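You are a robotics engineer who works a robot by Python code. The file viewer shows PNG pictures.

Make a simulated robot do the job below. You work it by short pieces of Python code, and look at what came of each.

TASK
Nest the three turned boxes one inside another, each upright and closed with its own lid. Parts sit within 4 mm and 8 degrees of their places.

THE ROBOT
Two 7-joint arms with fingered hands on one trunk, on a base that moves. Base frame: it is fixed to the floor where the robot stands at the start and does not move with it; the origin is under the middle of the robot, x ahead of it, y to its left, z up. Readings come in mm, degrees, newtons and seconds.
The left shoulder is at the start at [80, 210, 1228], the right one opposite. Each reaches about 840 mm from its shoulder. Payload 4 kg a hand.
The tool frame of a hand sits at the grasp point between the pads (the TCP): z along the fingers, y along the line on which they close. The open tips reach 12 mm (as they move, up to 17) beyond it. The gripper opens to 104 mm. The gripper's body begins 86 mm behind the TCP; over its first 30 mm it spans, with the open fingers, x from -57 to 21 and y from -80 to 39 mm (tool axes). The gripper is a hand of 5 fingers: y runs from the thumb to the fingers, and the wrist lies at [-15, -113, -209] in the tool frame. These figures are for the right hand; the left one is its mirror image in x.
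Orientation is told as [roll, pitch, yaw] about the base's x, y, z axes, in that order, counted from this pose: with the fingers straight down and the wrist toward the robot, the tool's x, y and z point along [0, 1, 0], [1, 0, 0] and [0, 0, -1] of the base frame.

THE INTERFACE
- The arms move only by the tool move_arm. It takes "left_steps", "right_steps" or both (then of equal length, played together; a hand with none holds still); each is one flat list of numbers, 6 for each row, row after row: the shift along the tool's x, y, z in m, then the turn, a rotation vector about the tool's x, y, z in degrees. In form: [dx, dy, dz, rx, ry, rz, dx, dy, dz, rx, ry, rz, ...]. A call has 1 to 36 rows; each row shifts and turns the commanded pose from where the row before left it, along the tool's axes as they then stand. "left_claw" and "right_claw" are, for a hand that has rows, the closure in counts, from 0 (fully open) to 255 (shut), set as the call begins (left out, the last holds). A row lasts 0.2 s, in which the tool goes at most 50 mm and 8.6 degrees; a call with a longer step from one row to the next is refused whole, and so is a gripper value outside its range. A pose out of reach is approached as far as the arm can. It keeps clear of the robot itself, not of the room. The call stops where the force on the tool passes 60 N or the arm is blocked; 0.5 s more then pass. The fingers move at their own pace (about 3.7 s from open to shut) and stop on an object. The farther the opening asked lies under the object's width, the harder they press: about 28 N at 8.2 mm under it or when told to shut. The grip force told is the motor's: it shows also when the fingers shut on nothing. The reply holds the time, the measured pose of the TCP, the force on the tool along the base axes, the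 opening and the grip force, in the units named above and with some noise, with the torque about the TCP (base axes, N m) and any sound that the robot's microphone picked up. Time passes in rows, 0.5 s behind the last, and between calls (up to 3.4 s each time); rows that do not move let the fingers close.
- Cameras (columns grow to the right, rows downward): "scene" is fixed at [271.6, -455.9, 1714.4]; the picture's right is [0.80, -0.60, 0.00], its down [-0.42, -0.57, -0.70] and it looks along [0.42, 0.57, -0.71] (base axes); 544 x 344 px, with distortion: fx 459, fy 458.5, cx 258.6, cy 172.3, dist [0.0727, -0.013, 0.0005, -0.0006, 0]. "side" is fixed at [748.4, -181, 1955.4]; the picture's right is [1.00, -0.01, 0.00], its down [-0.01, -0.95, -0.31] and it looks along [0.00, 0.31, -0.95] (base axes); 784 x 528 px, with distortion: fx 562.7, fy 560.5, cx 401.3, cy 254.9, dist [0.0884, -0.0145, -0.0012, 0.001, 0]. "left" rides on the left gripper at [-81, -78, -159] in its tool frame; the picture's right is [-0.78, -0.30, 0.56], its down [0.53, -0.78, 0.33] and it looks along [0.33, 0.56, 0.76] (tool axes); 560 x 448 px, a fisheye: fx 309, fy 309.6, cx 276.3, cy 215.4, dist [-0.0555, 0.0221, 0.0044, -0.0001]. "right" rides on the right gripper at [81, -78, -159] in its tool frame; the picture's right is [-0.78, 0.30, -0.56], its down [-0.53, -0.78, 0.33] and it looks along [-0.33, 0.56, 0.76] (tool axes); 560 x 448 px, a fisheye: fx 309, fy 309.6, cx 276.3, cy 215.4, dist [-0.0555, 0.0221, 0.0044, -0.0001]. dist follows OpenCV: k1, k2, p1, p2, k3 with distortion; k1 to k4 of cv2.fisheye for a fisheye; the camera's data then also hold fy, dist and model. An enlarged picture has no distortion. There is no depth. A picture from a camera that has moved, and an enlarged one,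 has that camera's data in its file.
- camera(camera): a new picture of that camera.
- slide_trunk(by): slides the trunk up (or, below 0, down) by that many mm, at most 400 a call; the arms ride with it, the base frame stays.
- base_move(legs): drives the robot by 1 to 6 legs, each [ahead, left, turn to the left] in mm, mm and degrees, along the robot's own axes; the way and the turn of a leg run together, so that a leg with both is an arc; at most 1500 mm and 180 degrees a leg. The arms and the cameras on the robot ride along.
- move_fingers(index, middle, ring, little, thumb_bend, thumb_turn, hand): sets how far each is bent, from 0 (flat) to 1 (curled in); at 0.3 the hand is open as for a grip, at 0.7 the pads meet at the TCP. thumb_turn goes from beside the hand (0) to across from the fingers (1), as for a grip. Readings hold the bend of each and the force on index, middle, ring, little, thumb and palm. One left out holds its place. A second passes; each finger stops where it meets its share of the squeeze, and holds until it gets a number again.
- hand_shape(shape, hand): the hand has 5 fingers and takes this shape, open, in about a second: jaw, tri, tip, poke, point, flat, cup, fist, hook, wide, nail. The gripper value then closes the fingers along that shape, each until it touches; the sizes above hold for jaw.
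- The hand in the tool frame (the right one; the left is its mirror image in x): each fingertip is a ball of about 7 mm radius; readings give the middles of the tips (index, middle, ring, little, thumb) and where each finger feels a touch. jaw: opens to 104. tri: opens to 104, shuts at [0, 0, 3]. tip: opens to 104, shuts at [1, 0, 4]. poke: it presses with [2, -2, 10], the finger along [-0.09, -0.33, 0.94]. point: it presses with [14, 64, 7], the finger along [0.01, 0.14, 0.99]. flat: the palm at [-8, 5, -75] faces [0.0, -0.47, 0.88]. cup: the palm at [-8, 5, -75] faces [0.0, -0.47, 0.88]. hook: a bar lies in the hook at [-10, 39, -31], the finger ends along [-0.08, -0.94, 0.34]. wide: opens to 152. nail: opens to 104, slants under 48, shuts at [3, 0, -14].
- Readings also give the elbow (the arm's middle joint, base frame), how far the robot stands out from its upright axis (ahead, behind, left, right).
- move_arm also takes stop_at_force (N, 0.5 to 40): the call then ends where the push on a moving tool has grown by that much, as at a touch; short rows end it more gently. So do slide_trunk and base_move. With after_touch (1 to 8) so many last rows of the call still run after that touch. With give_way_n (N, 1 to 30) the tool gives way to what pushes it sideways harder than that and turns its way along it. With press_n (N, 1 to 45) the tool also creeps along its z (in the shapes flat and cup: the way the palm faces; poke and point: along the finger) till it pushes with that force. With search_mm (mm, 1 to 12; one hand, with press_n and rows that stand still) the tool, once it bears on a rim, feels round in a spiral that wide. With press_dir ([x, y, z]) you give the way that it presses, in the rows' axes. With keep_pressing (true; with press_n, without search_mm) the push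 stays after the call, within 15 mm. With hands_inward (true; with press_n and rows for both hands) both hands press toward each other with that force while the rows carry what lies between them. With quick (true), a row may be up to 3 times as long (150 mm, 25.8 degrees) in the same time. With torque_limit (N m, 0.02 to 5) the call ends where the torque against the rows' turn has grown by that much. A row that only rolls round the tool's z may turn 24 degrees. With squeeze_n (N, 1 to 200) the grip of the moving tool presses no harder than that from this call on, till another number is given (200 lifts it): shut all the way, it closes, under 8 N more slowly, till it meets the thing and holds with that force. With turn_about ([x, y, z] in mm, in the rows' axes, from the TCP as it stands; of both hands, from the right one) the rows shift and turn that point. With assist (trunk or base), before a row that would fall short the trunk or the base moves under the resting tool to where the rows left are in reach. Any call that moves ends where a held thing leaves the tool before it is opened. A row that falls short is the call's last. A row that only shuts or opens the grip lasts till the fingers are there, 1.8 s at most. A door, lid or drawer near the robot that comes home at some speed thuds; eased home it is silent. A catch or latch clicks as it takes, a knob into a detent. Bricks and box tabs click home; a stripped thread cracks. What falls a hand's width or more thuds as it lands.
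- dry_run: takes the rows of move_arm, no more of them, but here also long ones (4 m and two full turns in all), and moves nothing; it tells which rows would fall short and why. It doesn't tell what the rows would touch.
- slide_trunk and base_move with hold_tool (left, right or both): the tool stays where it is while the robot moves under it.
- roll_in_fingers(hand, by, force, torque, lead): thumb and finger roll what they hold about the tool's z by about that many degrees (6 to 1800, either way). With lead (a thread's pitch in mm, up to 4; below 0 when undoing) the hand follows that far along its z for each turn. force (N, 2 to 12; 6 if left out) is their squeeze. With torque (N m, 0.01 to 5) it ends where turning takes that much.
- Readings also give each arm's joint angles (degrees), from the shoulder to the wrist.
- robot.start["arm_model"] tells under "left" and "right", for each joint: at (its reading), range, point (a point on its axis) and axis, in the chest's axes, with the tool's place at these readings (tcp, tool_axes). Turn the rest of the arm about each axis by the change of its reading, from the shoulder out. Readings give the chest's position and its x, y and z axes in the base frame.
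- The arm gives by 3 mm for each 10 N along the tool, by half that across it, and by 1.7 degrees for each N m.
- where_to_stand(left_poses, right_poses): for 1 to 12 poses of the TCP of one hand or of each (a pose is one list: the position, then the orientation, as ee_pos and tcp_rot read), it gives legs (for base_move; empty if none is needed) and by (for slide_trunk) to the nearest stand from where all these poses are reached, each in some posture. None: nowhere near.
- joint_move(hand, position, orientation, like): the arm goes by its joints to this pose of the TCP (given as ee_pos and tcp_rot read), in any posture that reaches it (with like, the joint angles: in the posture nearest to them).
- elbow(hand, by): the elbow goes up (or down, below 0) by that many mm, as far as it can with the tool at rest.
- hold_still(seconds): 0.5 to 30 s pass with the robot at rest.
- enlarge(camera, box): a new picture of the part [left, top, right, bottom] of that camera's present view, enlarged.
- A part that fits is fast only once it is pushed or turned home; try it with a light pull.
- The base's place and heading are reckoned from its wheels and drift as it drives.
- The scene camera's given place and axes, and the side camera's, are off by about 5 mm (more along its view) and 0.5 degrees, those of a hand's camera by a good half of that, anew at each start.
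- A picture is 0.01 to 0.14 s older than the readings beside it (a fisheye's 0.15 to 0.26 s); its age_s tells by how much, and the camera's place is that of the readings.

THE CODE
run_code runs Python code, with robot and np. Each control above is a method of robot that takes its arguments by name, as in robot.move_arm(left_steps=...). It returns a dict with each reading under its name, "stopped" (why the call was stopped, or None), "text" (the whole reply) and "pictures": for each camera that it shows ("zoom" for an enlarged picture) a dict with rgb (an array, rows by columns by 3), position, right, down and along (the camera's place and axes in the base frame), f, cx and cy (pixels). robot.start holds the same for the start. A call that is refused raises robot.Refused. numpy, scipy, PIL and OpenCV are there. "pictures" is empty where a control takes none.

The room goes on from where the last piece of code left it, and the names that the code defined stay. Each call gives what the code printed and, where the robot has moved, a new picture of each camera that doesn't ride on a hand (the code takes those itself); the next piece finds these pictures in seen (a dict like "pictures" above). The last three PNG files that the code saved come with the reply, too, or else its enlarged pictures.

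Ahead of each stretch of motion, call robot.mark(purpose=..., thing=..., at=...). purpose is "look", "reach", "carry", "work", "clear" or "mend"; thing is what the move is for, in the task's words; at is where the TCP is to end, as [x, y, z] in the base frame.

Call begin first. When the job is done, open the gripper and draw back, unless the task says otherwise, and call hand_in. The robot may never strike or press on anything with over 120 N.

Request:
begin()

```text
The code runs in /workdir/runs/start0.
clock: 0.0
left_ee_pos: [380.0, 417.3, 1124.9]
left_tcp_rot: [-0.2, 0.0, 0.0]
left_contact_force: [0.0, -0.5, 0.3]
left_wrist_torque: [-0.02, -0.02, -0.01]
left_opening: 104.0
left_grip_force: 0.0
left_shape: jaw
left_bend: [0.3, 0.3, 0.3, 0.3, 0.3, 0.97]
left_finger forces: [0.0, 0.0, 0.0, 0.0, 0.0, 0.0]
left_fingertips: [[-6.3, 57.6, 3.4], [10.7, 59.4, 4.3], [28.1, 59.8, 0.6], [43.1, 56.9, -18.9], [0.2, -58.9, 1.9]]
left_joint angles: [75.6, 60.8, -29.2, 110.7, 64.2, -115.3, 1.7]
left_elbow: [132.8, 456.6, 1063.4]
right_ee_pos: [526.1, -378.2, 1087.3]
right_tcp_rot: [0.0, 0.1, 0.0]
right_contact_force: [0.0, -0.5, 0.1]
right_wrist_torque: [0.02, 0.02, 0.01]
right_opening: 103.7
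right_grip_force: 0.1
right_shape: jaw
right_bend: [0.3, 0.3, 0.3, 0.3, 0.3, 0.97]
right_finger forces: [0.0, 0.1, 0.0, 0.0, 0.0, 0.0]
right_fingertips: [[5.4, 58.0, 3.2], [-11.4, 58.8, 3.7], [-28.2, 58.5, -0.2], [-43.1, 56.3, -20.0], [-0.5, -59.2, 1.8]]
right_joint angles: [49.2, 58.2, -27.9, 92.9, 40.0, -104.0, -0.8]
right_elbow: [232.4, -400.4, 1052.9]
trunk travel left (down, up): [-603.0, 237.0]
robot x, y, heading: [0.7, -0.1, -0.1]
stands out: [602.0, 270.0, 528.0, 466.0]
chest position: [2.1, 0.0, 1228.1]
chest axes: [[1.0, 0.0, -0.0022], [0.0, 1.0, -0.0002], [0.0022, 0.0002, 1.0]]
at 0 s; pictures: scene, side
```

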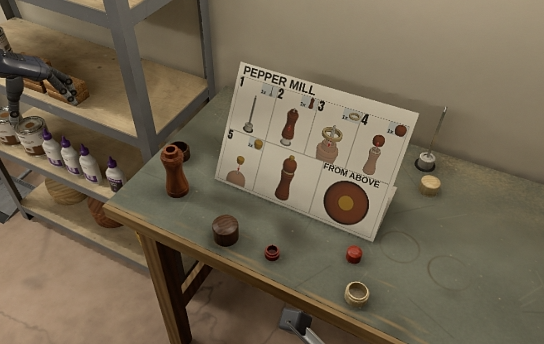

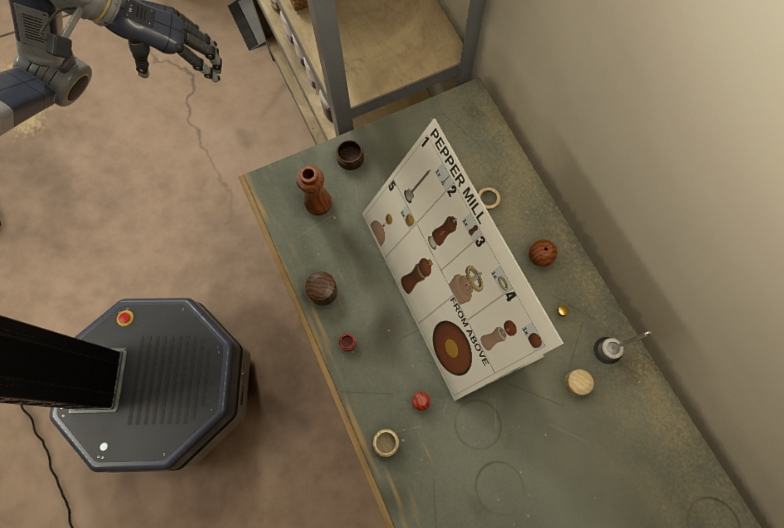

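```python
import numpy as np, cv2
from PIL import Image
print(robot.start.keys())
print(robot.start['arm_model'])
for k,p in robot.start['pictures'].items():
    print(k,{a:b for a,b in p.items() if a!='rgb'})
r1=robot.enlarge(camera='scene',box=[140,120,300,280])
r2=robot.enlarge(camera='scene',box=[240,190,400,330])
r3=robot.enlarge(camera='scene',box=[370,90,490,210])
print({a:b for a,b in r1['pictures']['zoom'].items() if a!='rgb'}, r1['pictures']['zoom']['rgb'].shape)
```

```text
dict_keys(['stopped', 'text', 'clock', 'left_ee_pos', 'left_tcp_rot', 'left_contact_force', 'left_wrist_torque', 'left_opening', 'left_grip_force', 'left_shape', 'left_bend', 'left_finger forces', 'left_fingertips', 'left_joint angles', 'left_elbow', 'right_ee_pos', 'right_tcp_rot', 'right_contact_force', 'right_wrist_torque', 'right_opening', 'right_grip_force', 'right_shape', 'right_bend', 'right_finger forces', 'right_fingertips', 'right_joint angles', 'right_elbow', 'trunk travel left (down, up)', 'robot x, y, heading', 'stands out', 'chest position', 'chest axes', 'pictures', 'arm_model'])
{'left': {'at': [75.62, 60.81, -29.2, 110.69, 64.17, -115.3, 1.73], 'range': [[-107.0, 107.0], [-66.0, 124.0], [-147.0, 147.0], [2.0, 147.0], [-164.0, 164.0], [-115.0, 115.0], [-172.0, 172.0]], 'point': [[77.2, 209.7, 70.3], [77.3, 209.7, 0.3], [96.9, 285.9, -43.5], [131.2, 457.7, -161.1], [167.4, 437.2, -72.3], [261.8, 431.8, 108.5], [304.0, 431.7, 52.7]], 'axis': [[-0.0022, -0.0002, 1.0], [0.9687, -0.2484, 0.0021], [-0.2179, -0.8458, 0.487], [0.7874, -0.4472, -0.4243], [-0.4625, 0.0267, -0.8862], [-0.0239, -0.9996, -0.0176], [-0.6037, 0.0004, 0.7972]], 'slides': [False, False, False, False, False, False, False], 'tcp': [375.7, 416.7, -100.4], 'tool_axes': [[-0.0001, 1.0, -0.0006], [1.0, 0.0001, 0.0024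], [0.0024, -0.0006, -1.0]]}, 'right': {'at': [49.21, 58.19, -27.87, 92.9, 39.97, -103.97, -0.84], 'range': [[-107.0, 107.0], [-66.0, 124.0], [-147.0, 147.0], [2.0, 147.0], [-164.0, 164.0], [-115.0, 115.0], [-172.0, 172.0]], 'point': [[77.2, -210.3, 70.2], [77.3, -210.3, 0.2], [127.4, -268.1, -47.1], [231.1, -402.3, -172.6], [279.6, -390.8, -88.2], [407.6, -393.9, 70.6], [449.9, -393.9, 14.8]], 'axis': [[0.0022, 0.0002, -1.0], [-0.7571, -0.6533, -0.0018], [0.5563, -0.6433, -0.5261], [-0.5092, -0.7642, 0.396], [0.6278, -0.015, 0.7783], [-0.012, -0.9999, -0.0096], [0.6038, 0.0004, -0.7971]], 'slides': [False, False, False, False, False, False, False], 'tcp': [521.6, -378.8, -138.4], 'tool_axes': [[0.0003, 1.0, 0.0007], [1.0, -0.0003, 0.0025], [0.0025, 0.0007, -1.0]]}}
scene {'position': array([ 271.6, -455.9, 1714.4]), 'right': array([ 0.8037, -0.5951,  0.    ]), 'down': array([-0.4221, -0.5701, -0.7049]), 'along': array([ 0.4194,  0.5665, -0.7093]), 'f': 459.0, 'cx': 258.6, 'cy': 172.3, 'fy': 458.5, 'dist': array([ 0.0727, -0.013 ,  0.0005, -0.0006,  0.    ]), 'model': 'radial', 'age_s': 0.072}
right {'position': array([ 448.4, -297.2, 1246.3]), 'right': array([ 0.2977, -0.7757,  0.5564]), 'down': array([-0.7772, -0.5354, -0.3306]), 'along': array([ 0.5544, -0.3341, -0.7623]), 'f': 309.0, 'cx': 276.3, 'cy': 215.4, 'fy': 309.6, 'dist': array([-0.0555,  0.0221,  0.0044, -0.0001]), 'model': 'fisheye', 'age_s': 0.196}
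left {'position': array([ 304.1,  336.3, 1285.4]), 'right': array([-0.297 , -0.7761, -0.5563]), 'down': array([-0.7769,  0.5351, -0.3317]), 'along': array([ 0.5551,  0.3337, -0.7619]), 'f': 309.0, 'cx': 276.3, 'cy': 215.4, 'fy': 309.6, 'dist': array([-0.0555,  0.0221,  0.0044, -0.0001]), 'model': 'fisheye', 'age_s': 0.206}
side {'position': array([ 748.4, -181. , 1955.4]), 'right': array([ 1.    , -0.0085,  0.    ]), 'down': array([-0.0081, -0.9515, -0.3076]), 'along': array([ 0.0026,  0.3076, -0.9515]), 'f': 562.7, 'cx': 401.3, 'cy': 254.9, 'fy': 560.5, 'dist': array([ 0.0884, -0.0145, -0.0012,  0.001 ,  0.    ]), 'model': 'radial', 'age_s': 0.062}
{'position': array([ 271.6, -455.9, 1714.4]), 'right': array([ 0.8037, -0.5951,  0.    ]), 'down': array([-0.4221, -0.5701, -0.7049]), 'along': array([ 0.4194,  0.5665, -0.7093]), 'f': 994.1, 'cx': 354.9, 'cy': 113.1, 'age_s': 0.072} (346, 544, 3)
at 0 s; pictures: 002_zoom.png, 003_zoom.png, 004_zoom.png
```

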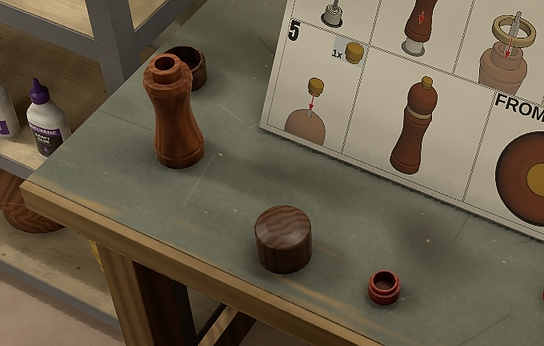

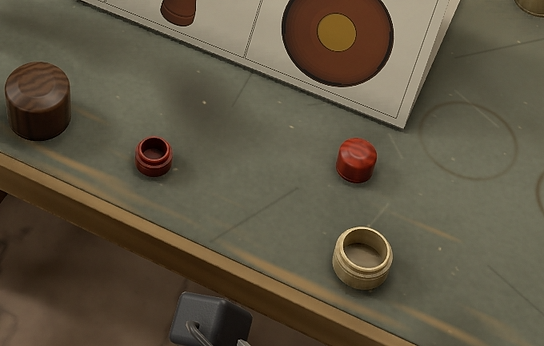

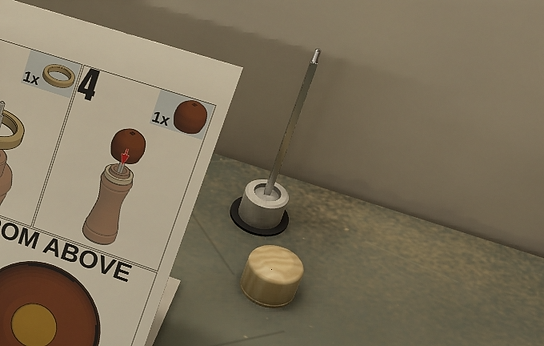

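```python
px={'Db':((180,152),(350,155)),'Dl':((226,230),(321,288)),'Rb':((272,253),(347,342)),'Rl':((354,254),(421,401)),'Pb':((357,294),(386,443)),'Pl':((430,185),(580,382))}
Z={}
for k,(a,b) in px.items():
    Z[k,'scene']=robot.enlarge(camera='scene',box=[a[0]-40,a[1]-25,a[0]+40,a[1]+25])['pictures']['zoom']
    Z[k,'side']=robot.enlarge(camera='side',box=[b[0]-45,b[1]-30,b[0]+45,b[1]+30])['pictures']['zoom']
for k,p in Z.items(): print(k,p['rgb'].shape,p['f'],p['cx'],p['cy'],p.get('fy'),p['along'])
def mont(keys,fn):
    rows=[]
    for k in keys:
        a=Z[k,'scene']['rgb'];b=Z[k,'side']['rgb']
        a=cv2.resize(a,(int(a.shape[1]*b.shape[0]/a.shape[0]),b.shape[0]),interpolation=cv2.INTER_CUBIC)
        rows.append(np.hstack([a,b]))
    Image.fromarray(np.vstack(rows)).save(fn)
mont(['Db','Dl'],'D.png');mont(['Pb','Pl'],'P.png');mont(['Rb','Rl'],'R.png')
```

```text
('Db', 'scene') (346, 544, 3) 3144.1 808.0 311.8 None [ 0.4194  0.5665 -0.7093]
('Db', 'side') (527, 784, 3) 4919.5 839.0 1135.7 None [ 0.0026  0.3076 -0.9515]
('Dl', 'scene') (346, 544, 3) 3127.8 493.3 -219.7 None [ 0.4194  0.5665 -0.7093]
('Dl', 'side') (527, 784, 3) 4928.0 1093.1 -27.7 None [ 0.0026  0.3076 -0.9515]
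('Rb', 'scene') (346, 544, 3) 3124.6 180.9 -375.2 None [ 0.4194  0.5665 -0.7093]
('Rb', 'side') (527, 784, 3) 4914.9 865.0 -498.2 None [ 0.0026  0.3076 -0.9515]
('Rl', 'scene') (346, 544, 3) 3147.4 -378.3 -384.9 None [ 0.4194  0.5665 -0.7093]
('Rl', 'side') (527, 784, 3) 4919.5 220.9 -1010.8 None [ 0.0026  0.3076 -0.9515]
('Pb', 'scene') (346, 544, 3) 3153.9 -398.3 -656.9 None [ 0.4194  0.5665 -0.7093]
('Pb', 'side') (527, 784, 3) 4937.8 525.7 -1378.0 None [ 0.0026  0.3076 -0.9515]
('Pl', 'scene') (346, 544, 3) 3186.6 -905.3 85.3 None [ 0.4194  0.5665 -0.7093]
('Pl', 'side') (527, 784, 3) 4941.5 -1154.4 -843.6 None [ 0.0026  0.3076 -0.9515]
at 0 s; pictures: D.png, P.png, R.png
```

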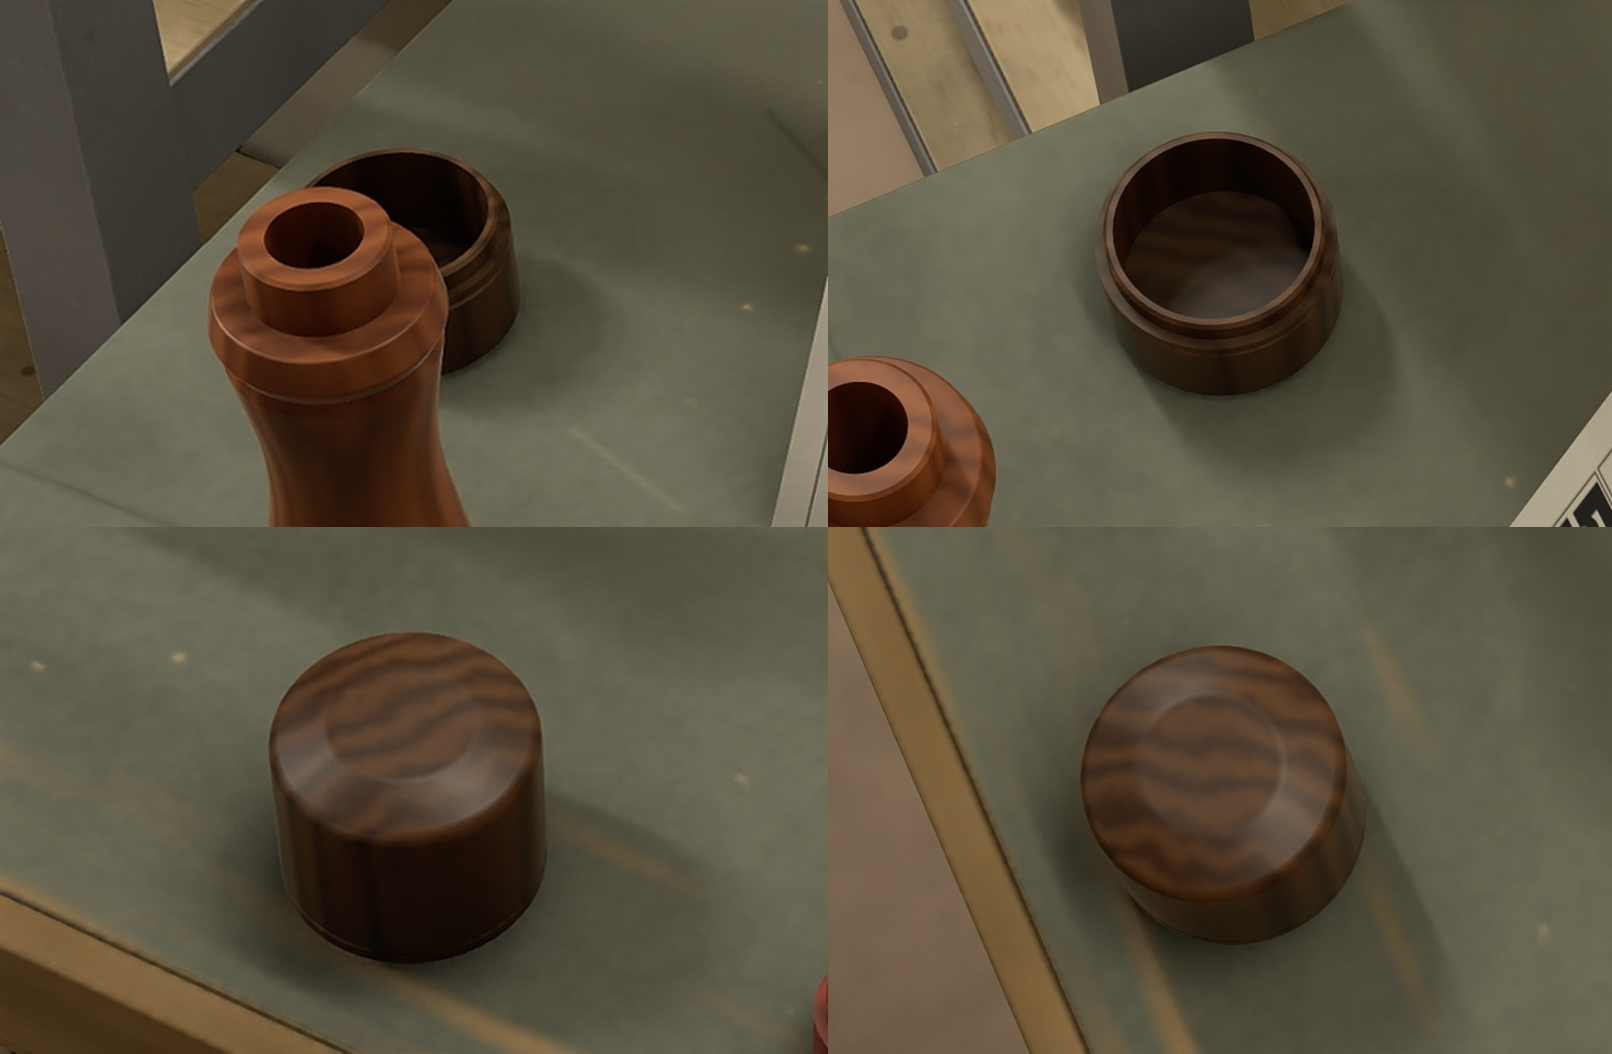

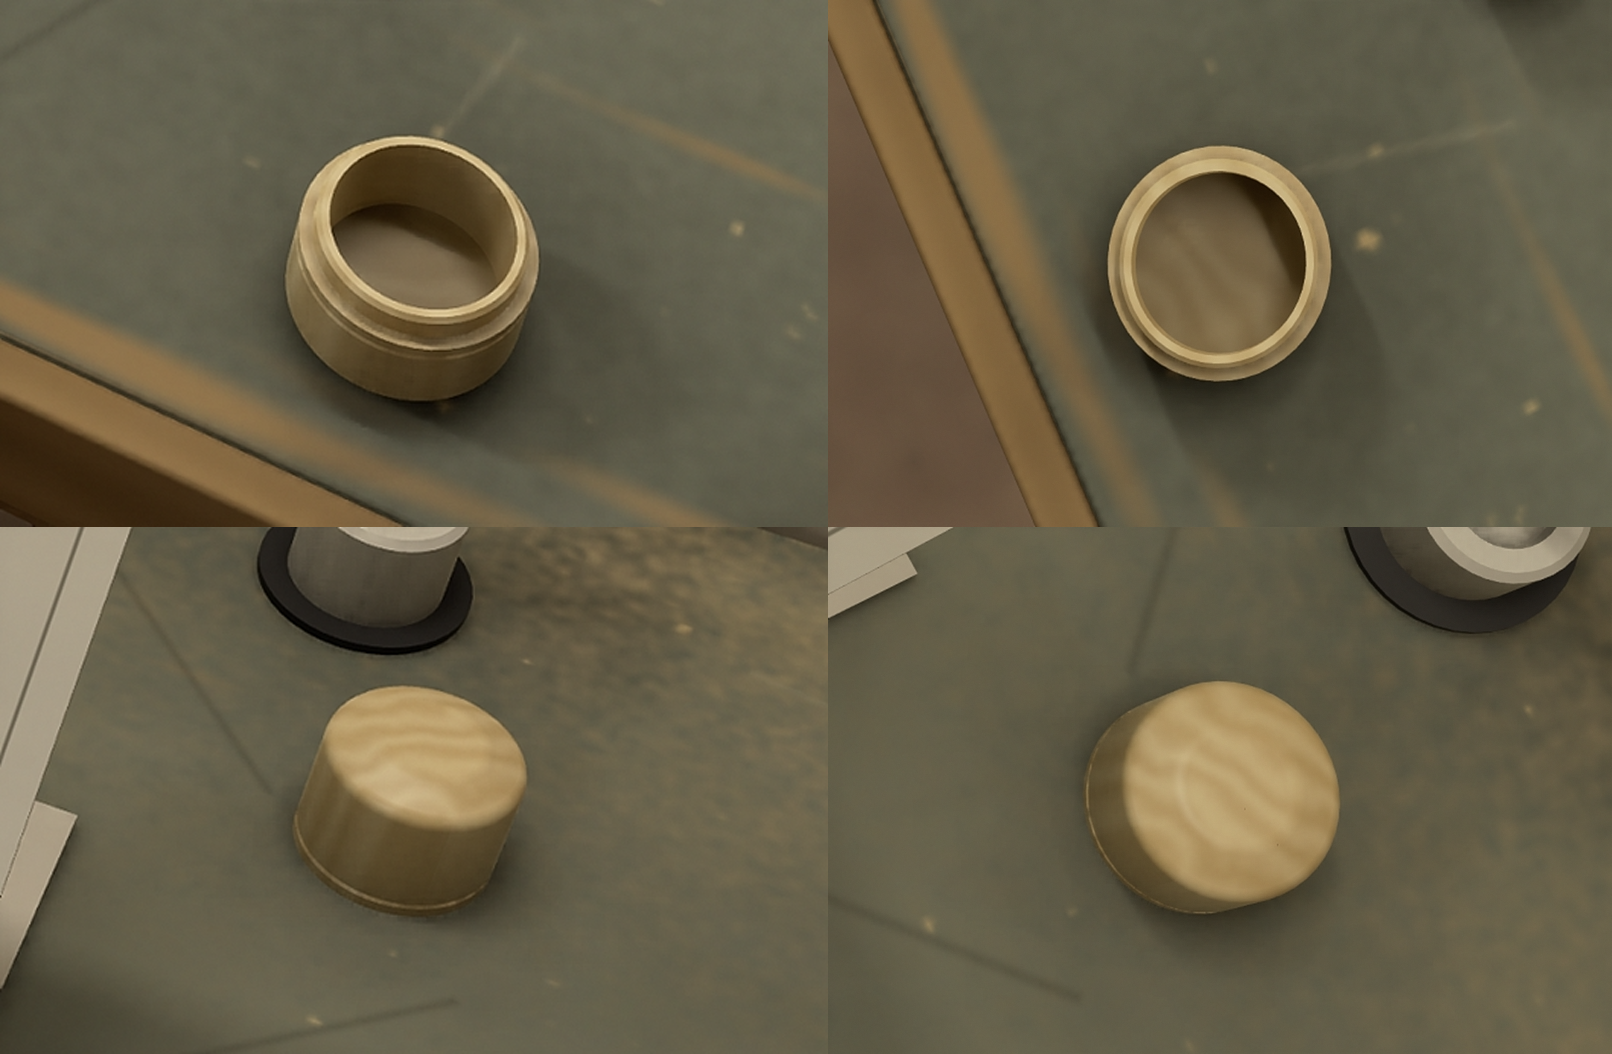

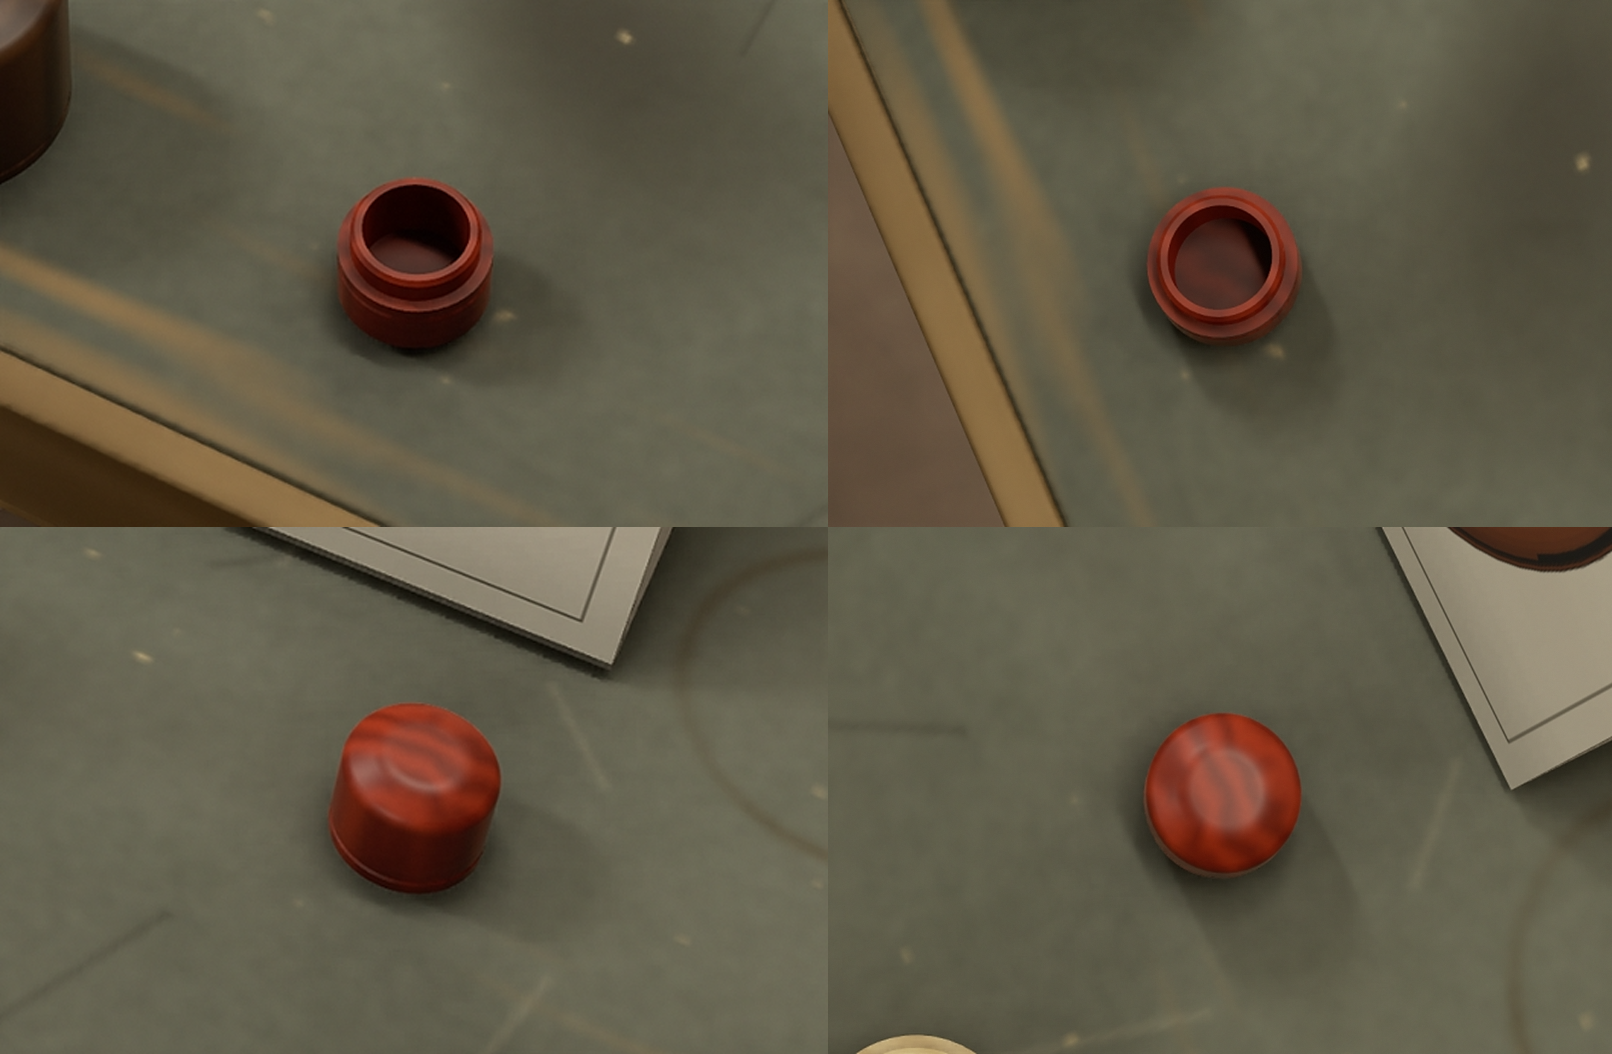

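```python
from scipy.optimize import least_squares
from scipy.spatial.transform import Rotation as Rot
def camR(p): 
    M=np.array([p['right'],p['down'],p['along']],float); U,_,V=np.linalg.svd(M); return U@V
def Kof(p): return np.array([[p['f'],0,p['cx']],[0,p.get('fy') or p['f'],p['cy']],[0,0,1.]])
def ray(p,u,v):
    K=Kof(p); pt=np.array([[[u,v]]],float)
    if p.get('model')=='fisheye': n=cv2.fisheye.undistortPoints(pt,K,np.array(p['dist'],float))[0,0]
    elif p.get('dist') is not None: n=cv2.undistortPoints(pt,K,np.array(p['dist'],float))[0,0]
    else: n=np.array([(u-K[0,2])/K[0,0],(v-K[1,2])/K[1,1]])
    d=camR(p).T@np.array([n[0],n[1],1]); return np.array(p['position'],float),d/np.linalg.norm(d)
def proj(p,X):
    X=np.atleast_2d(np.array(X,float)); c=(X-p['position'])@camR(p).T; K=Kof(p)
    if p.get('model')=='fisheye': return cv2.fisheye.projectPoints(c[None],np.zeros(3),np.zeros(3),K,np.array(p['dist'],float))[0][0]
    if p.get('dist') is not None: return cv2.projectPoints(c,np.zeros(3),np.zeros(3),K,np.array(p['dist'],float))[0][:,0]
    return c[:,:2]/c[:,2:]*[K[0,0],K[1,1]]+K[:2,2]
def tri(*rays):
    A=np.zeros((3,3));b=np.zeros(3)
    for o,d in rays:
        M=np.eye(3)-np.outer(d,d);A+=M;b+=M@o
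    X=np.linalg.solve(A,b)
    return X,[np.linalg.norm(np.cross(X-o,d)) for o,d in rays]
def atz(r,z): o,d=r; return o+d*(z-o[2])/d[2]
np.set_printoptions(precision=1,suppress=True,linewidth=160)
s=346/527
def T2(k,a,b,row):
    return tri(ray(Z[k,'scene'],a[0]*s,(a[1]-527*row)*s),ray(Z[k,'side'],b[0]-828,b[1]-527*row))
print('Db rim',T2('Db',(396,216),(1214,229),0))
print('Dl top',T2('Dl',(403,723),(1210,766),1))
print('Pb rim',T2('Pb',(424,227),(1219,263),0))
print('Pl top',T2('Pl',(427,750),(1238,790),1))
print('Rb rim',T2('Rb',(416,229),(1220,257),0))
print('Rl top',T2('Rl',(424,757),(1225,790),1))
print('speck',T2('Pb',(737,229),(1368,240),0),T2('Pb',(251,163),(1210,66),0))
print('speck',T2('Rb',(625,37),(1583,162),0),T2('Rb',(505,316),(1276,351),0),T2('Rb',(446,87),(1403,104),0))
print('speck',T2('Dl',(741,779),(1543,931),1))
print('speck',T2('Db',(747,306),(1510,483),0))
print('card corner',T2('Rl',(612,665),(1512,789),1))
print('mill top',T2('Db',(314,235),(860,427),0))
S0=robot.start['pictures']
def T1(a,b): return tri(ray(S0['scene'],*a),ray(S0['side'],*b))
print('card TL',T1((241,62),(434,119)),'TR',T1((420,112),(563,343)),'BL',T1((215,179),(363,213)),'BR',T1((373,241),(455,400)))
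print('shaft top',T1((446,107),(649,333)),'shaft base',T1((426,158),(611,348)))
print('table corner',T1((104,206),(240,177)))
Image.fromarray(np.hstack([S0['left']['rgb'],S0['right']['rgb']])).save('h.png')
Image.fromarray(S0['side']['rgb']).resize((1568,1056),Image.LANCZOS).save('s.png')
```

```text
Db rim (array([641.8, 395.2, 895.6]), [np.float64(3.676562012133162), np.float64(3.6765620121332843)])
Dl top (array([593.1,  99.2, 910.2]), [np.float64(2.892337976474574), np.float64(2.8923379764745683)])
Pb rim (array([ 719.6, -187.4,  893.4]), [np.float64(2.4128043983434284), np.float64(2.4128043983434124)])
Pl top (array([1074.8,  -82.5,  899.3]), [np.float64(4.024743785193534), np.float64(4.024743785193395)])
Rb rim (array([645.2,  -5.1, 886.1]), [np.float64(2.7108954495204842), np.float64(2.7108954495204243)])
Rl top (array([ 784.4, -115.7,  891.3]), [np.float64(2.851698273476935), np.float64(2.851698273476953)])
speck (array([ 759.8, -202.9,  890.1]), [np.float64(19.55275334260265), np.float64(19.552753342602625)]) (array([ 716.8, -147.8,  866.4]), [np.float64(2.6710903844318614), np.float64(2.671090384431945)])
speck (array([723.8,  19.1, 865.5]), [np.float64(3.031790744848659), np.float64(3.0317907448485317)]) (array([656.1, -22.6, 865.4]), [np.float64(2.708706698292461), np.float64(2.708706698292285)]) (array([683.5,  32.6, 864.7]), [np.float64(2.8605643422582587), np.float64(2.8605643422582454)])
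speck (array([663.2,  72.2, 865.1]), [np.float64(3.0418801104587376), np.float64(3.0418801104588207)])
speck (array([712. , 342.8, 864.4]), [np.float64(4.242284778550798), np.float64(4.242284778550874)])
card corner (array([ 846.3, -114.7,  871.7]), [np.float64(3.052786960950522), np.float64(3.0527869609506038)])
mill top (array([577.2, 292. , 999.7]), [np.float64(3.5006190908072217), np.float64(3.500619090807196)])
card TL (array([ 805.1,  328.7, 1126.9]), [np.float64(3.5866488000526147), np.float64(3.5866488000524956)]) TR (array([ 982.4,  -50.1, 1133.7]), [np.float64(2.1984929860268068), np.float64(2.1984929860266638)]) BL (array([670.6, 266.7, 865.1]), [np.float64(2.7972129552755423), np.float64(2.7972129552754543)]) BR (array([ 846.9, -113.5,  873.7]), [np.float64(2.9699050657385406), np.float64(2.9699050657385206)])
shaft top (array([1138.3,  -21.1, 1057.6]), [np.float64(3.673732820367043), np.float64(3.673732820367032)]) shaft base (array([1136.1,  -19.9,  894.9]), [np.float64(4.608879257767342), np.float64(4.608879257767267)])
table corner (array([408.3, 352.4, 861.3]), [np.float64(3.079322829079523), np.float64(3.079322829079528)])
at 0 s; pictures: h.png, s.png
```

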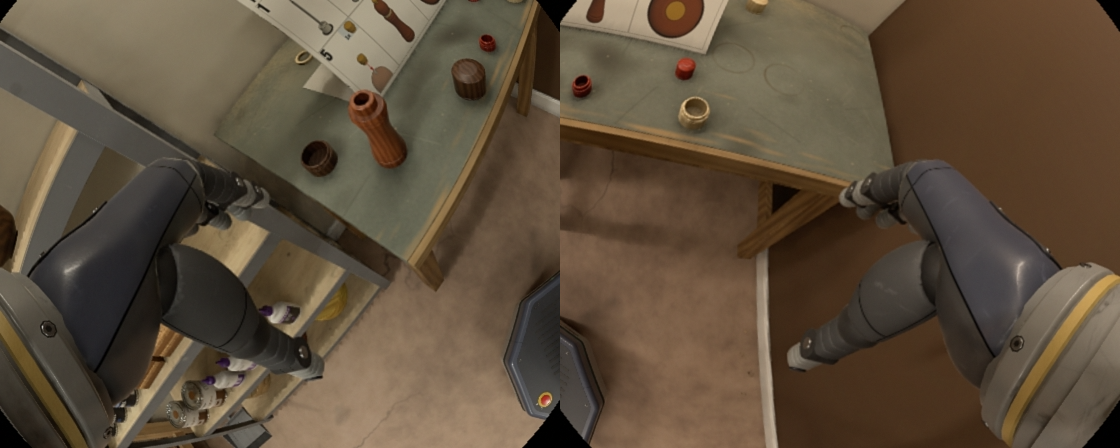

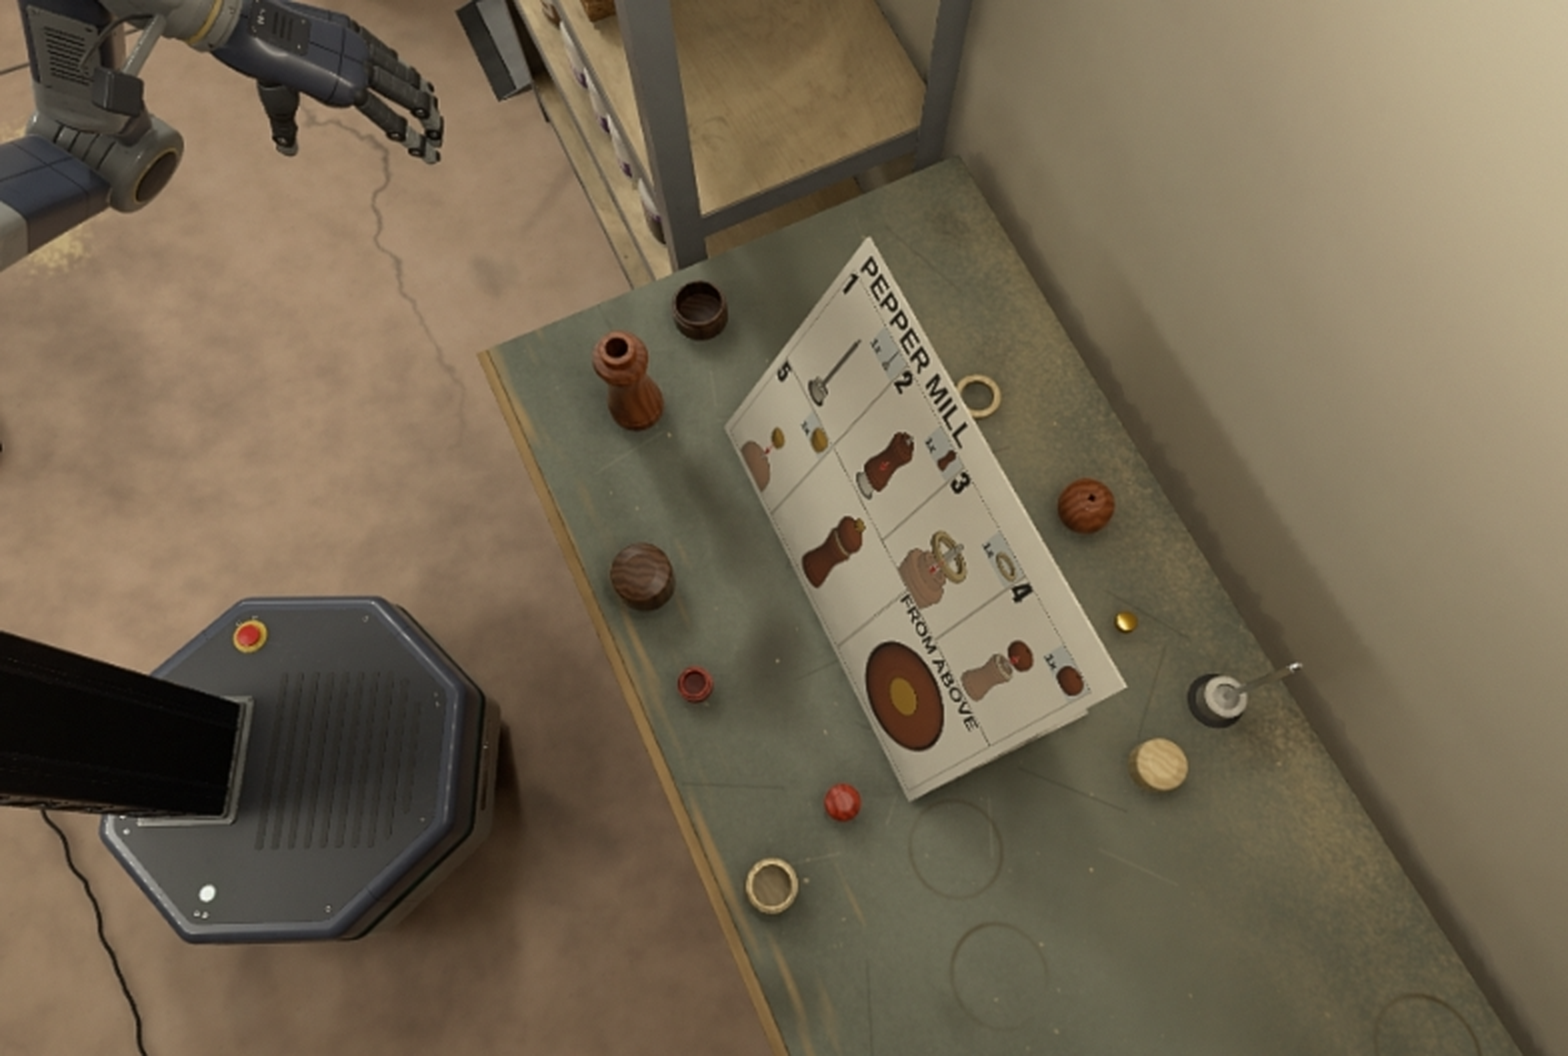

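```python
A=robot.enlarge(camera='side',box=[260,60,440,180])['pictures']['zoom']
B=robot.enlarge(camera='scene',box=[80,60,260,175])['pictures']['zoom']
C=robot.enlarge(camera='side',box=[490,290,670,410])['pictures']['zoom']
```

```text
at 0 s; pictures: 017_zoom.png, 018_zoom.png, 019_zoom.png
```

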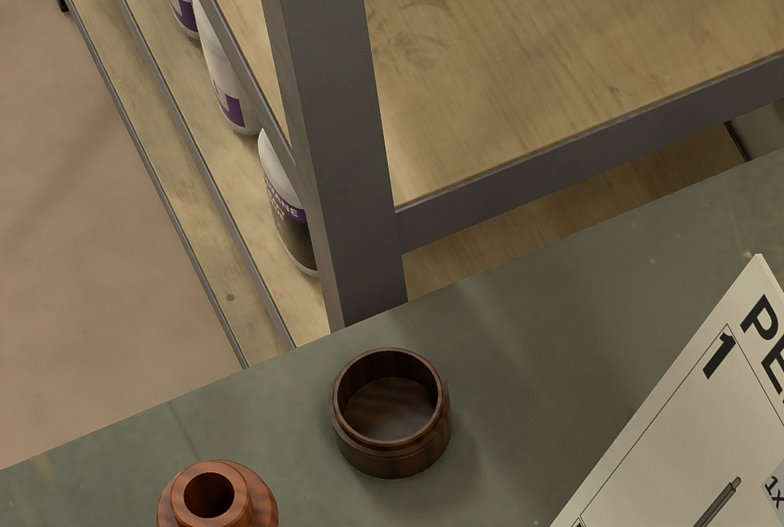

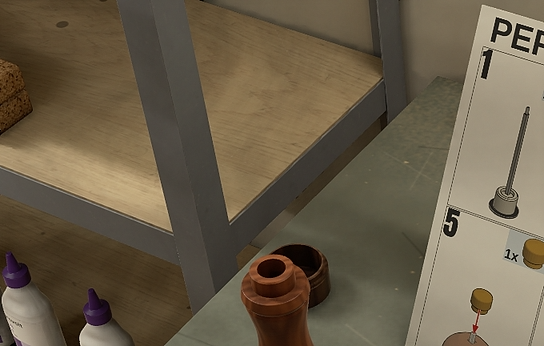

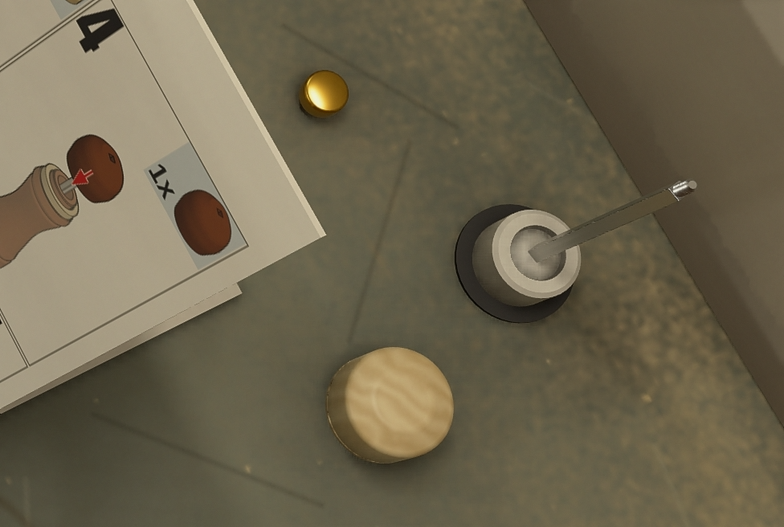

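```python
P,e=tri(ray(A,394,209),ray(B,229,222));print('post inner corner',P,e)
ZT=865
e1=atz(ray(S0['side'],240,177),ZT);e2=atz(ray(S0['side'],390,527),ZT)
d=e1-e2;TH=np.arctan2(-d[0],d[1]);print('table heading',np.degrees(TH),e1,e2)
U=np.array([np.cos(TH),np.sin(TH),0]);V=np.array([-np.sin(TH),np.cos(TH),0])
uv=lambda X:np.array([np.dot(X,U),np.dot(X,V),X[2]])
print('post',uv(P),uv(atz(ray(A,320,238),P[2])),'edge',uv(e1))
print('card foot',uv(atz(ray(C,242,293),ZT)), 'shaft disc',uv(atz(ray(C,514,263),ZT)))
print('right corner',uv(atz(ray(S0['right'],893-560,168),ZT)),uv(atz(ray(S0['right'],869-560,37),ZT)))
print('right wall',uv(atz(ray(S0['right'],757-560,300),0)),uv(atz(ray(S0['right'],766-560,440),0)))
print('legs',uv(atz(ray(S0['right'],745-560,255),0)),uv(atz(ray(S0['left'],437,288),0)))
for k,X in {'Db':[641.8,395.2,885],'Dl':[593,99,890],'Rb':[645,-5,875]}.items():
    u,v=proj(S0['left'],X)[0]; Z[k,'left']=robot.enlarge(camera='left',box=[int(u-45),int(max(0,v-36)),int(u+45),int(max(0,v-36)+72)])['pictures']['zoom']
for k,X in {'Pb':[719.6,-187.4,880],'Rl':[784,-116,880],'Rb':[645,-5,875]}.items():
    u,v=proj(S0['right'],X)[0]; Z[k,'right']=robot.enlarge(camera='right',box=[int(max(0,u-45)),int(v-36),int(max(0,u-45)+90),int(v+36)])['pictures']['zoom']
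for k in Z:
    if k[1] in('left','right'): print(k,Z[k]['rgb'].shape,{a:(np.round(b,4).tolist()) for a,b in Z[k].items() if a not in('rgb','model')})
def pad(a,h,w):
    o=np.zeros((h,w,3),np.uint8);o[:min(h,a.shape[0]),:min(w,a.shape[1])]=a[:h,:w];return o
Image.fromarray(np.vstack([np.hstack([pad(Z[k,'left']['rgb'],460,560) for k in('Db','Dl','Rb')]),np.hstack([pad(Z[k,'right']['rgb'],460,560) for k in('Pb','Rl','Rb')])])).save('h.png')
```

```text
post inner corner [638.4 525.  854.7] [np.float64(4.234409089713358), np.float64(4.234409089713436)]
table heading 25.084109915935475 [411.8 348.  865. ] [ 727.4 -326.1  865. ]
post [800.8 204.8 854.7] [760.7 200.9 854.7] edge [520.5 140.5 865. ]
card foot [ 910.6 -465.7  865. ] shaft disc [1024.8 -505.9  865. ]
right corner [ 591.6 -880.   865. ] [1064.2 -890.3  865. ]
right wall [ 412.7 -900.7    0. ] [-222.8 -901.1    0. ]
legs [ 604.7 -845.6    0. ] [590.6 112.2   0. ]
('Db', 'left') (560, 560, 3) {'position': [304.1, 336.3, 1285.4], 'right': [-0.297, -0.7761, -0.5563], 'down': [-0.7769, 0.5351, -0.3317], 'along': [0.5551, 0.3337, -0.7619], 'f': 1790.6, 'cx': 1.4, 'cy': 637.8, 'age_s': 0.206}
('Dl', 'left') (560, 560, 3) {'position': [304.1, 336.3, 1285.4], 'right': [-0.297, -0.7761, -0.5563], 'down': [-0.7769, 0.5351, -0.3317], 'along': [0.5551, 0.3337, -0.7619], 'f': 842.3, 'cx': -475.5, 'cy': 808.0, 'age_s': 0.206}
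('Rb', 'left') (560, 560, 3) {'position': [304.1, 336.3, 1285.4], 'right': [-0.297, -0.7761, -0.5563], 'down': [-0.7769, 0.5351, -0.3317], 'along': [0.5551, 0.3337, -0.7619], 'f': 647.8, 'cx': -439.2, 'cy': 855.4, 'age_s': 0.206}
('Pb', 'right') (560, 560, 3) {'position': [448.4, -297.2, 1246.3], 'right': [0.2977, -0.7757, 0.5564], 'down': [-0.7772, -0.5354, -0.3306], 'along': [0.5544, -0.3341, -0.7623], 'f': 1241.0, 'cx': 979.0, 'cy': 780.2, 'age_s': 0.196}
('Rl', 'right') (560, 560, 3) {'position': [448.4, -297.2, 1246.3], 'right': [0.2977, -0.7757, 0.5564], 'down': [-0.7772, -0.5354, -0.3306], 'along': [0.5544, -0.3341, -0.7623], 'f': 1054.2, 'cx': 965.8, 'cy': 938.2, 'age_s': 0.196}
('Rb', 'right') (560, 560, 3) {'position': [448.4, -297.2, 1246.3], 'right': [0.2977, -0.7757, 0.5564], 'down': [-0.7772, -0.5354, -0.3306], 'along': [0.5544, -0.3341, -0.7623], 'f': 669.9, 'cx': 1052.1, 'cy': 714.3, 'age_s': 0.196}
at 0 s; pictures: h.png
```

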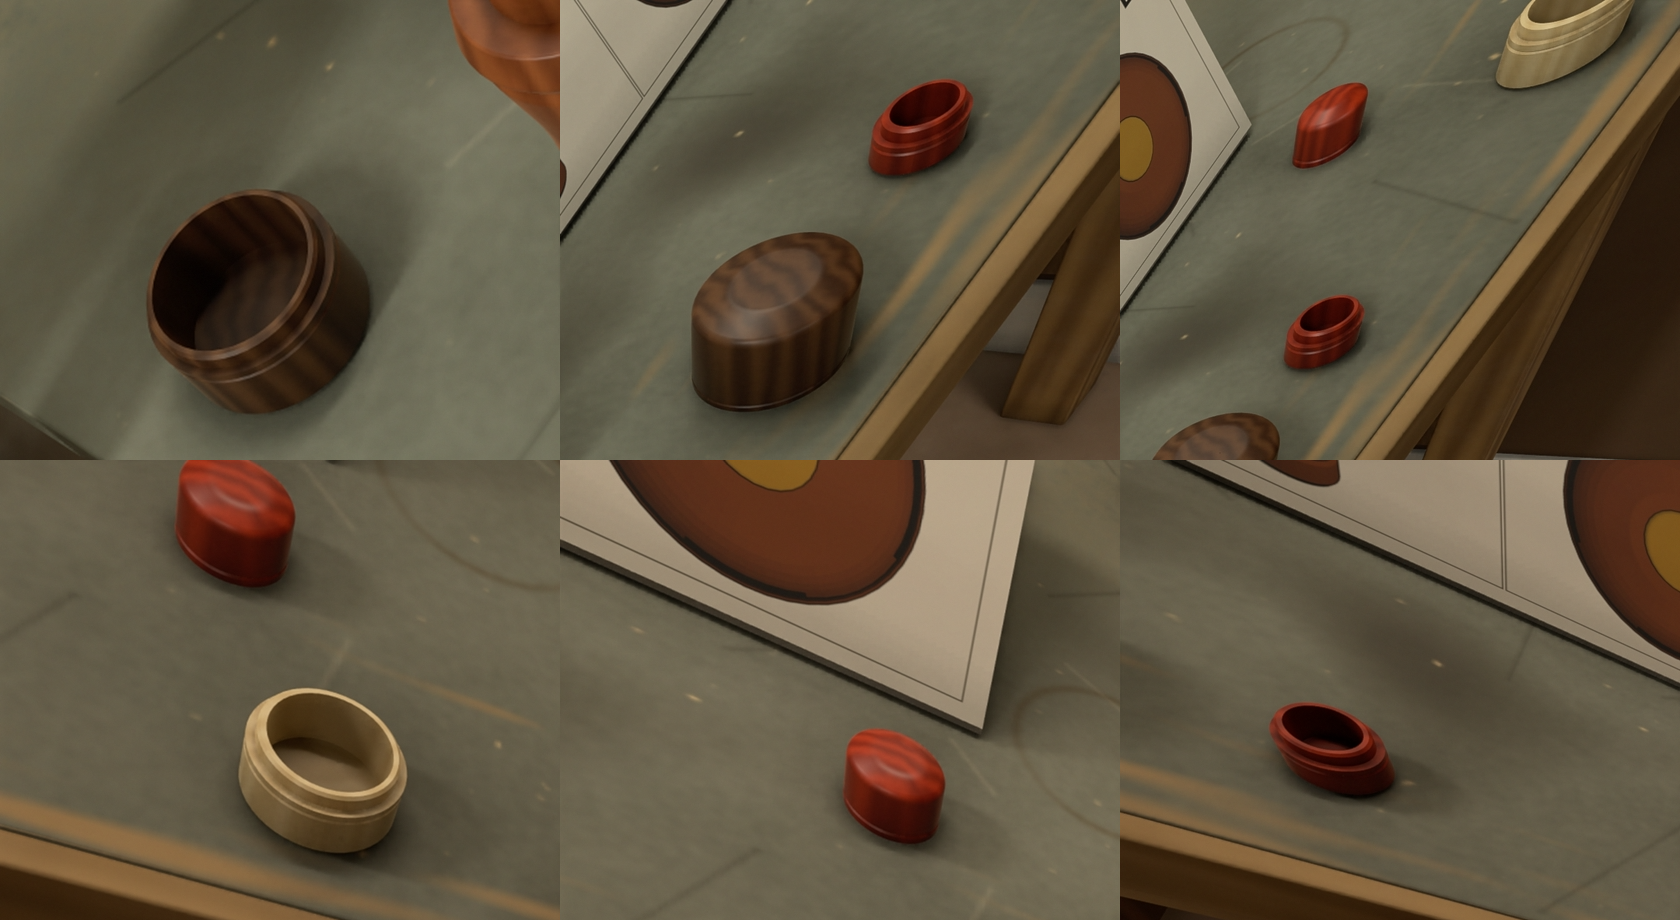

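```python
sc=lambda k,u,v,row=0:('scene',Z[k,'scene'],(u+.5)*s-.5,(v-527*row+.5)*s-.5)
sd=lambda k,u,v,row=0:('side',Z[k,'side'],u-828,v-527*row)
lf=lambda k,u,v:('left',Z[k,'left'],u%560,v)
rt=lambda k,u,v:('right',Z[k,'right'],u%560,v-460)
def speck(p,u,v,r=7):
    g=p['rgb'].astype(float)[...,:2].sum(2)
    for _ in range(2):
        u0,v0=int(round(u)),int(round(v));w=cv2.GaussianBlur(g,(0,0),1)[v0-r:v0+r+1,u0-r:u0+r+1]
        bg=np.median(np.r_[w[0],w[-1],w[:,0],w[:,-1]]);w=np.clip(w-bg-0.4*(w.max()-bg),0,None)
        yy,xx=np.mgrid[-r:r+1,-r:r+1];u=u0+(w*xx).sum()/w.sum();v=v0+(w*yy).sum()/w.sum()
    return u,v
SP={'a':[sc('Rb',625,37),sd('Rb',1583,162),lf('Dl',740,133),rt('Rb',1438,663)],
 'b':[sc('Rb',505,316),sd('Rb',1276,351),rt('Rb',1404,783)],
 'c':[sc('Pb',251,163),sd('Pb',1210,66),rt('Pb',196,717)],
 'd':[sc('Dl',741,779,1),sd('Dl',1543,931,1),lf('Dl',749,207)],
 'e':[sc('Db',747,306),sd('Db',1510,483),lf('Db',329,66)],
 'f':[sc('Db',803,248),lf('Db',272,42)],
 'g':[sc('Rl',142,657,1),rt('Rl',694,698)],
 'h':[sc('Pb',737,229),sd('Pb',1531,407),rt('Pb',498,745)],
 'i':[sc('Rb',446,87),sd('Rb',1403,104),rt('Rb',1291,681)],
 'j':[sc('Pl',314,1021,1),sd('Pl',930,925,1)],
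 'k':[sc('Pl',683,629,1),sd('Pl',1528,710,1)]}
SP={k:[(c,p)+speck(p,u,v) for c,p,u,v in o] for k,o in SP.items()}
for k,o in SP.items(): print(k,*[atz(ray(p,u,v),865) for c,p,u,v in o])
```

```text
a [722.7  22.1 865. ] [725.4  16.4 865. ] [732.9  20.1 865. ] [727.7  17.7 865. ]
b [655.2 -19.9 865. ] [657.8 -24.9 865. ] [660.4 -23.6 865. ]
c [ 716.6 -144.8  865. ] [ 718.1 -150.   865. ] [ 720.3 -147.8  865. ]
d [662.   75.1 865. ] [665.1  69.8 865. ] [689.1  48.6 865. ]
e [709.7 346.6 865. ] [714.4 339.1 865. ] [719.4 347.9 865. ]
f [733.7 357.  865. ] [743.7 358.3 865. ]
g [768.9 -46.8 865. ] [773.  -50.9 865. ]
h [ 783.7 -213.2  865. ] [ 784.9 -218.7  865. ] [ 786.3 -215.8  865. ]
i [682.   35.5 865. ] [685.   30.1 865. ] [674.8  34.5 865. ]
j [1016.3 -103.3  865. ] [1018.1 -110.5  865. ]
k [1191.3  -73.9  865. ] [1152.4  -66.2  865. ]
at 0 s; pictures: none, as the robot has not moved
```

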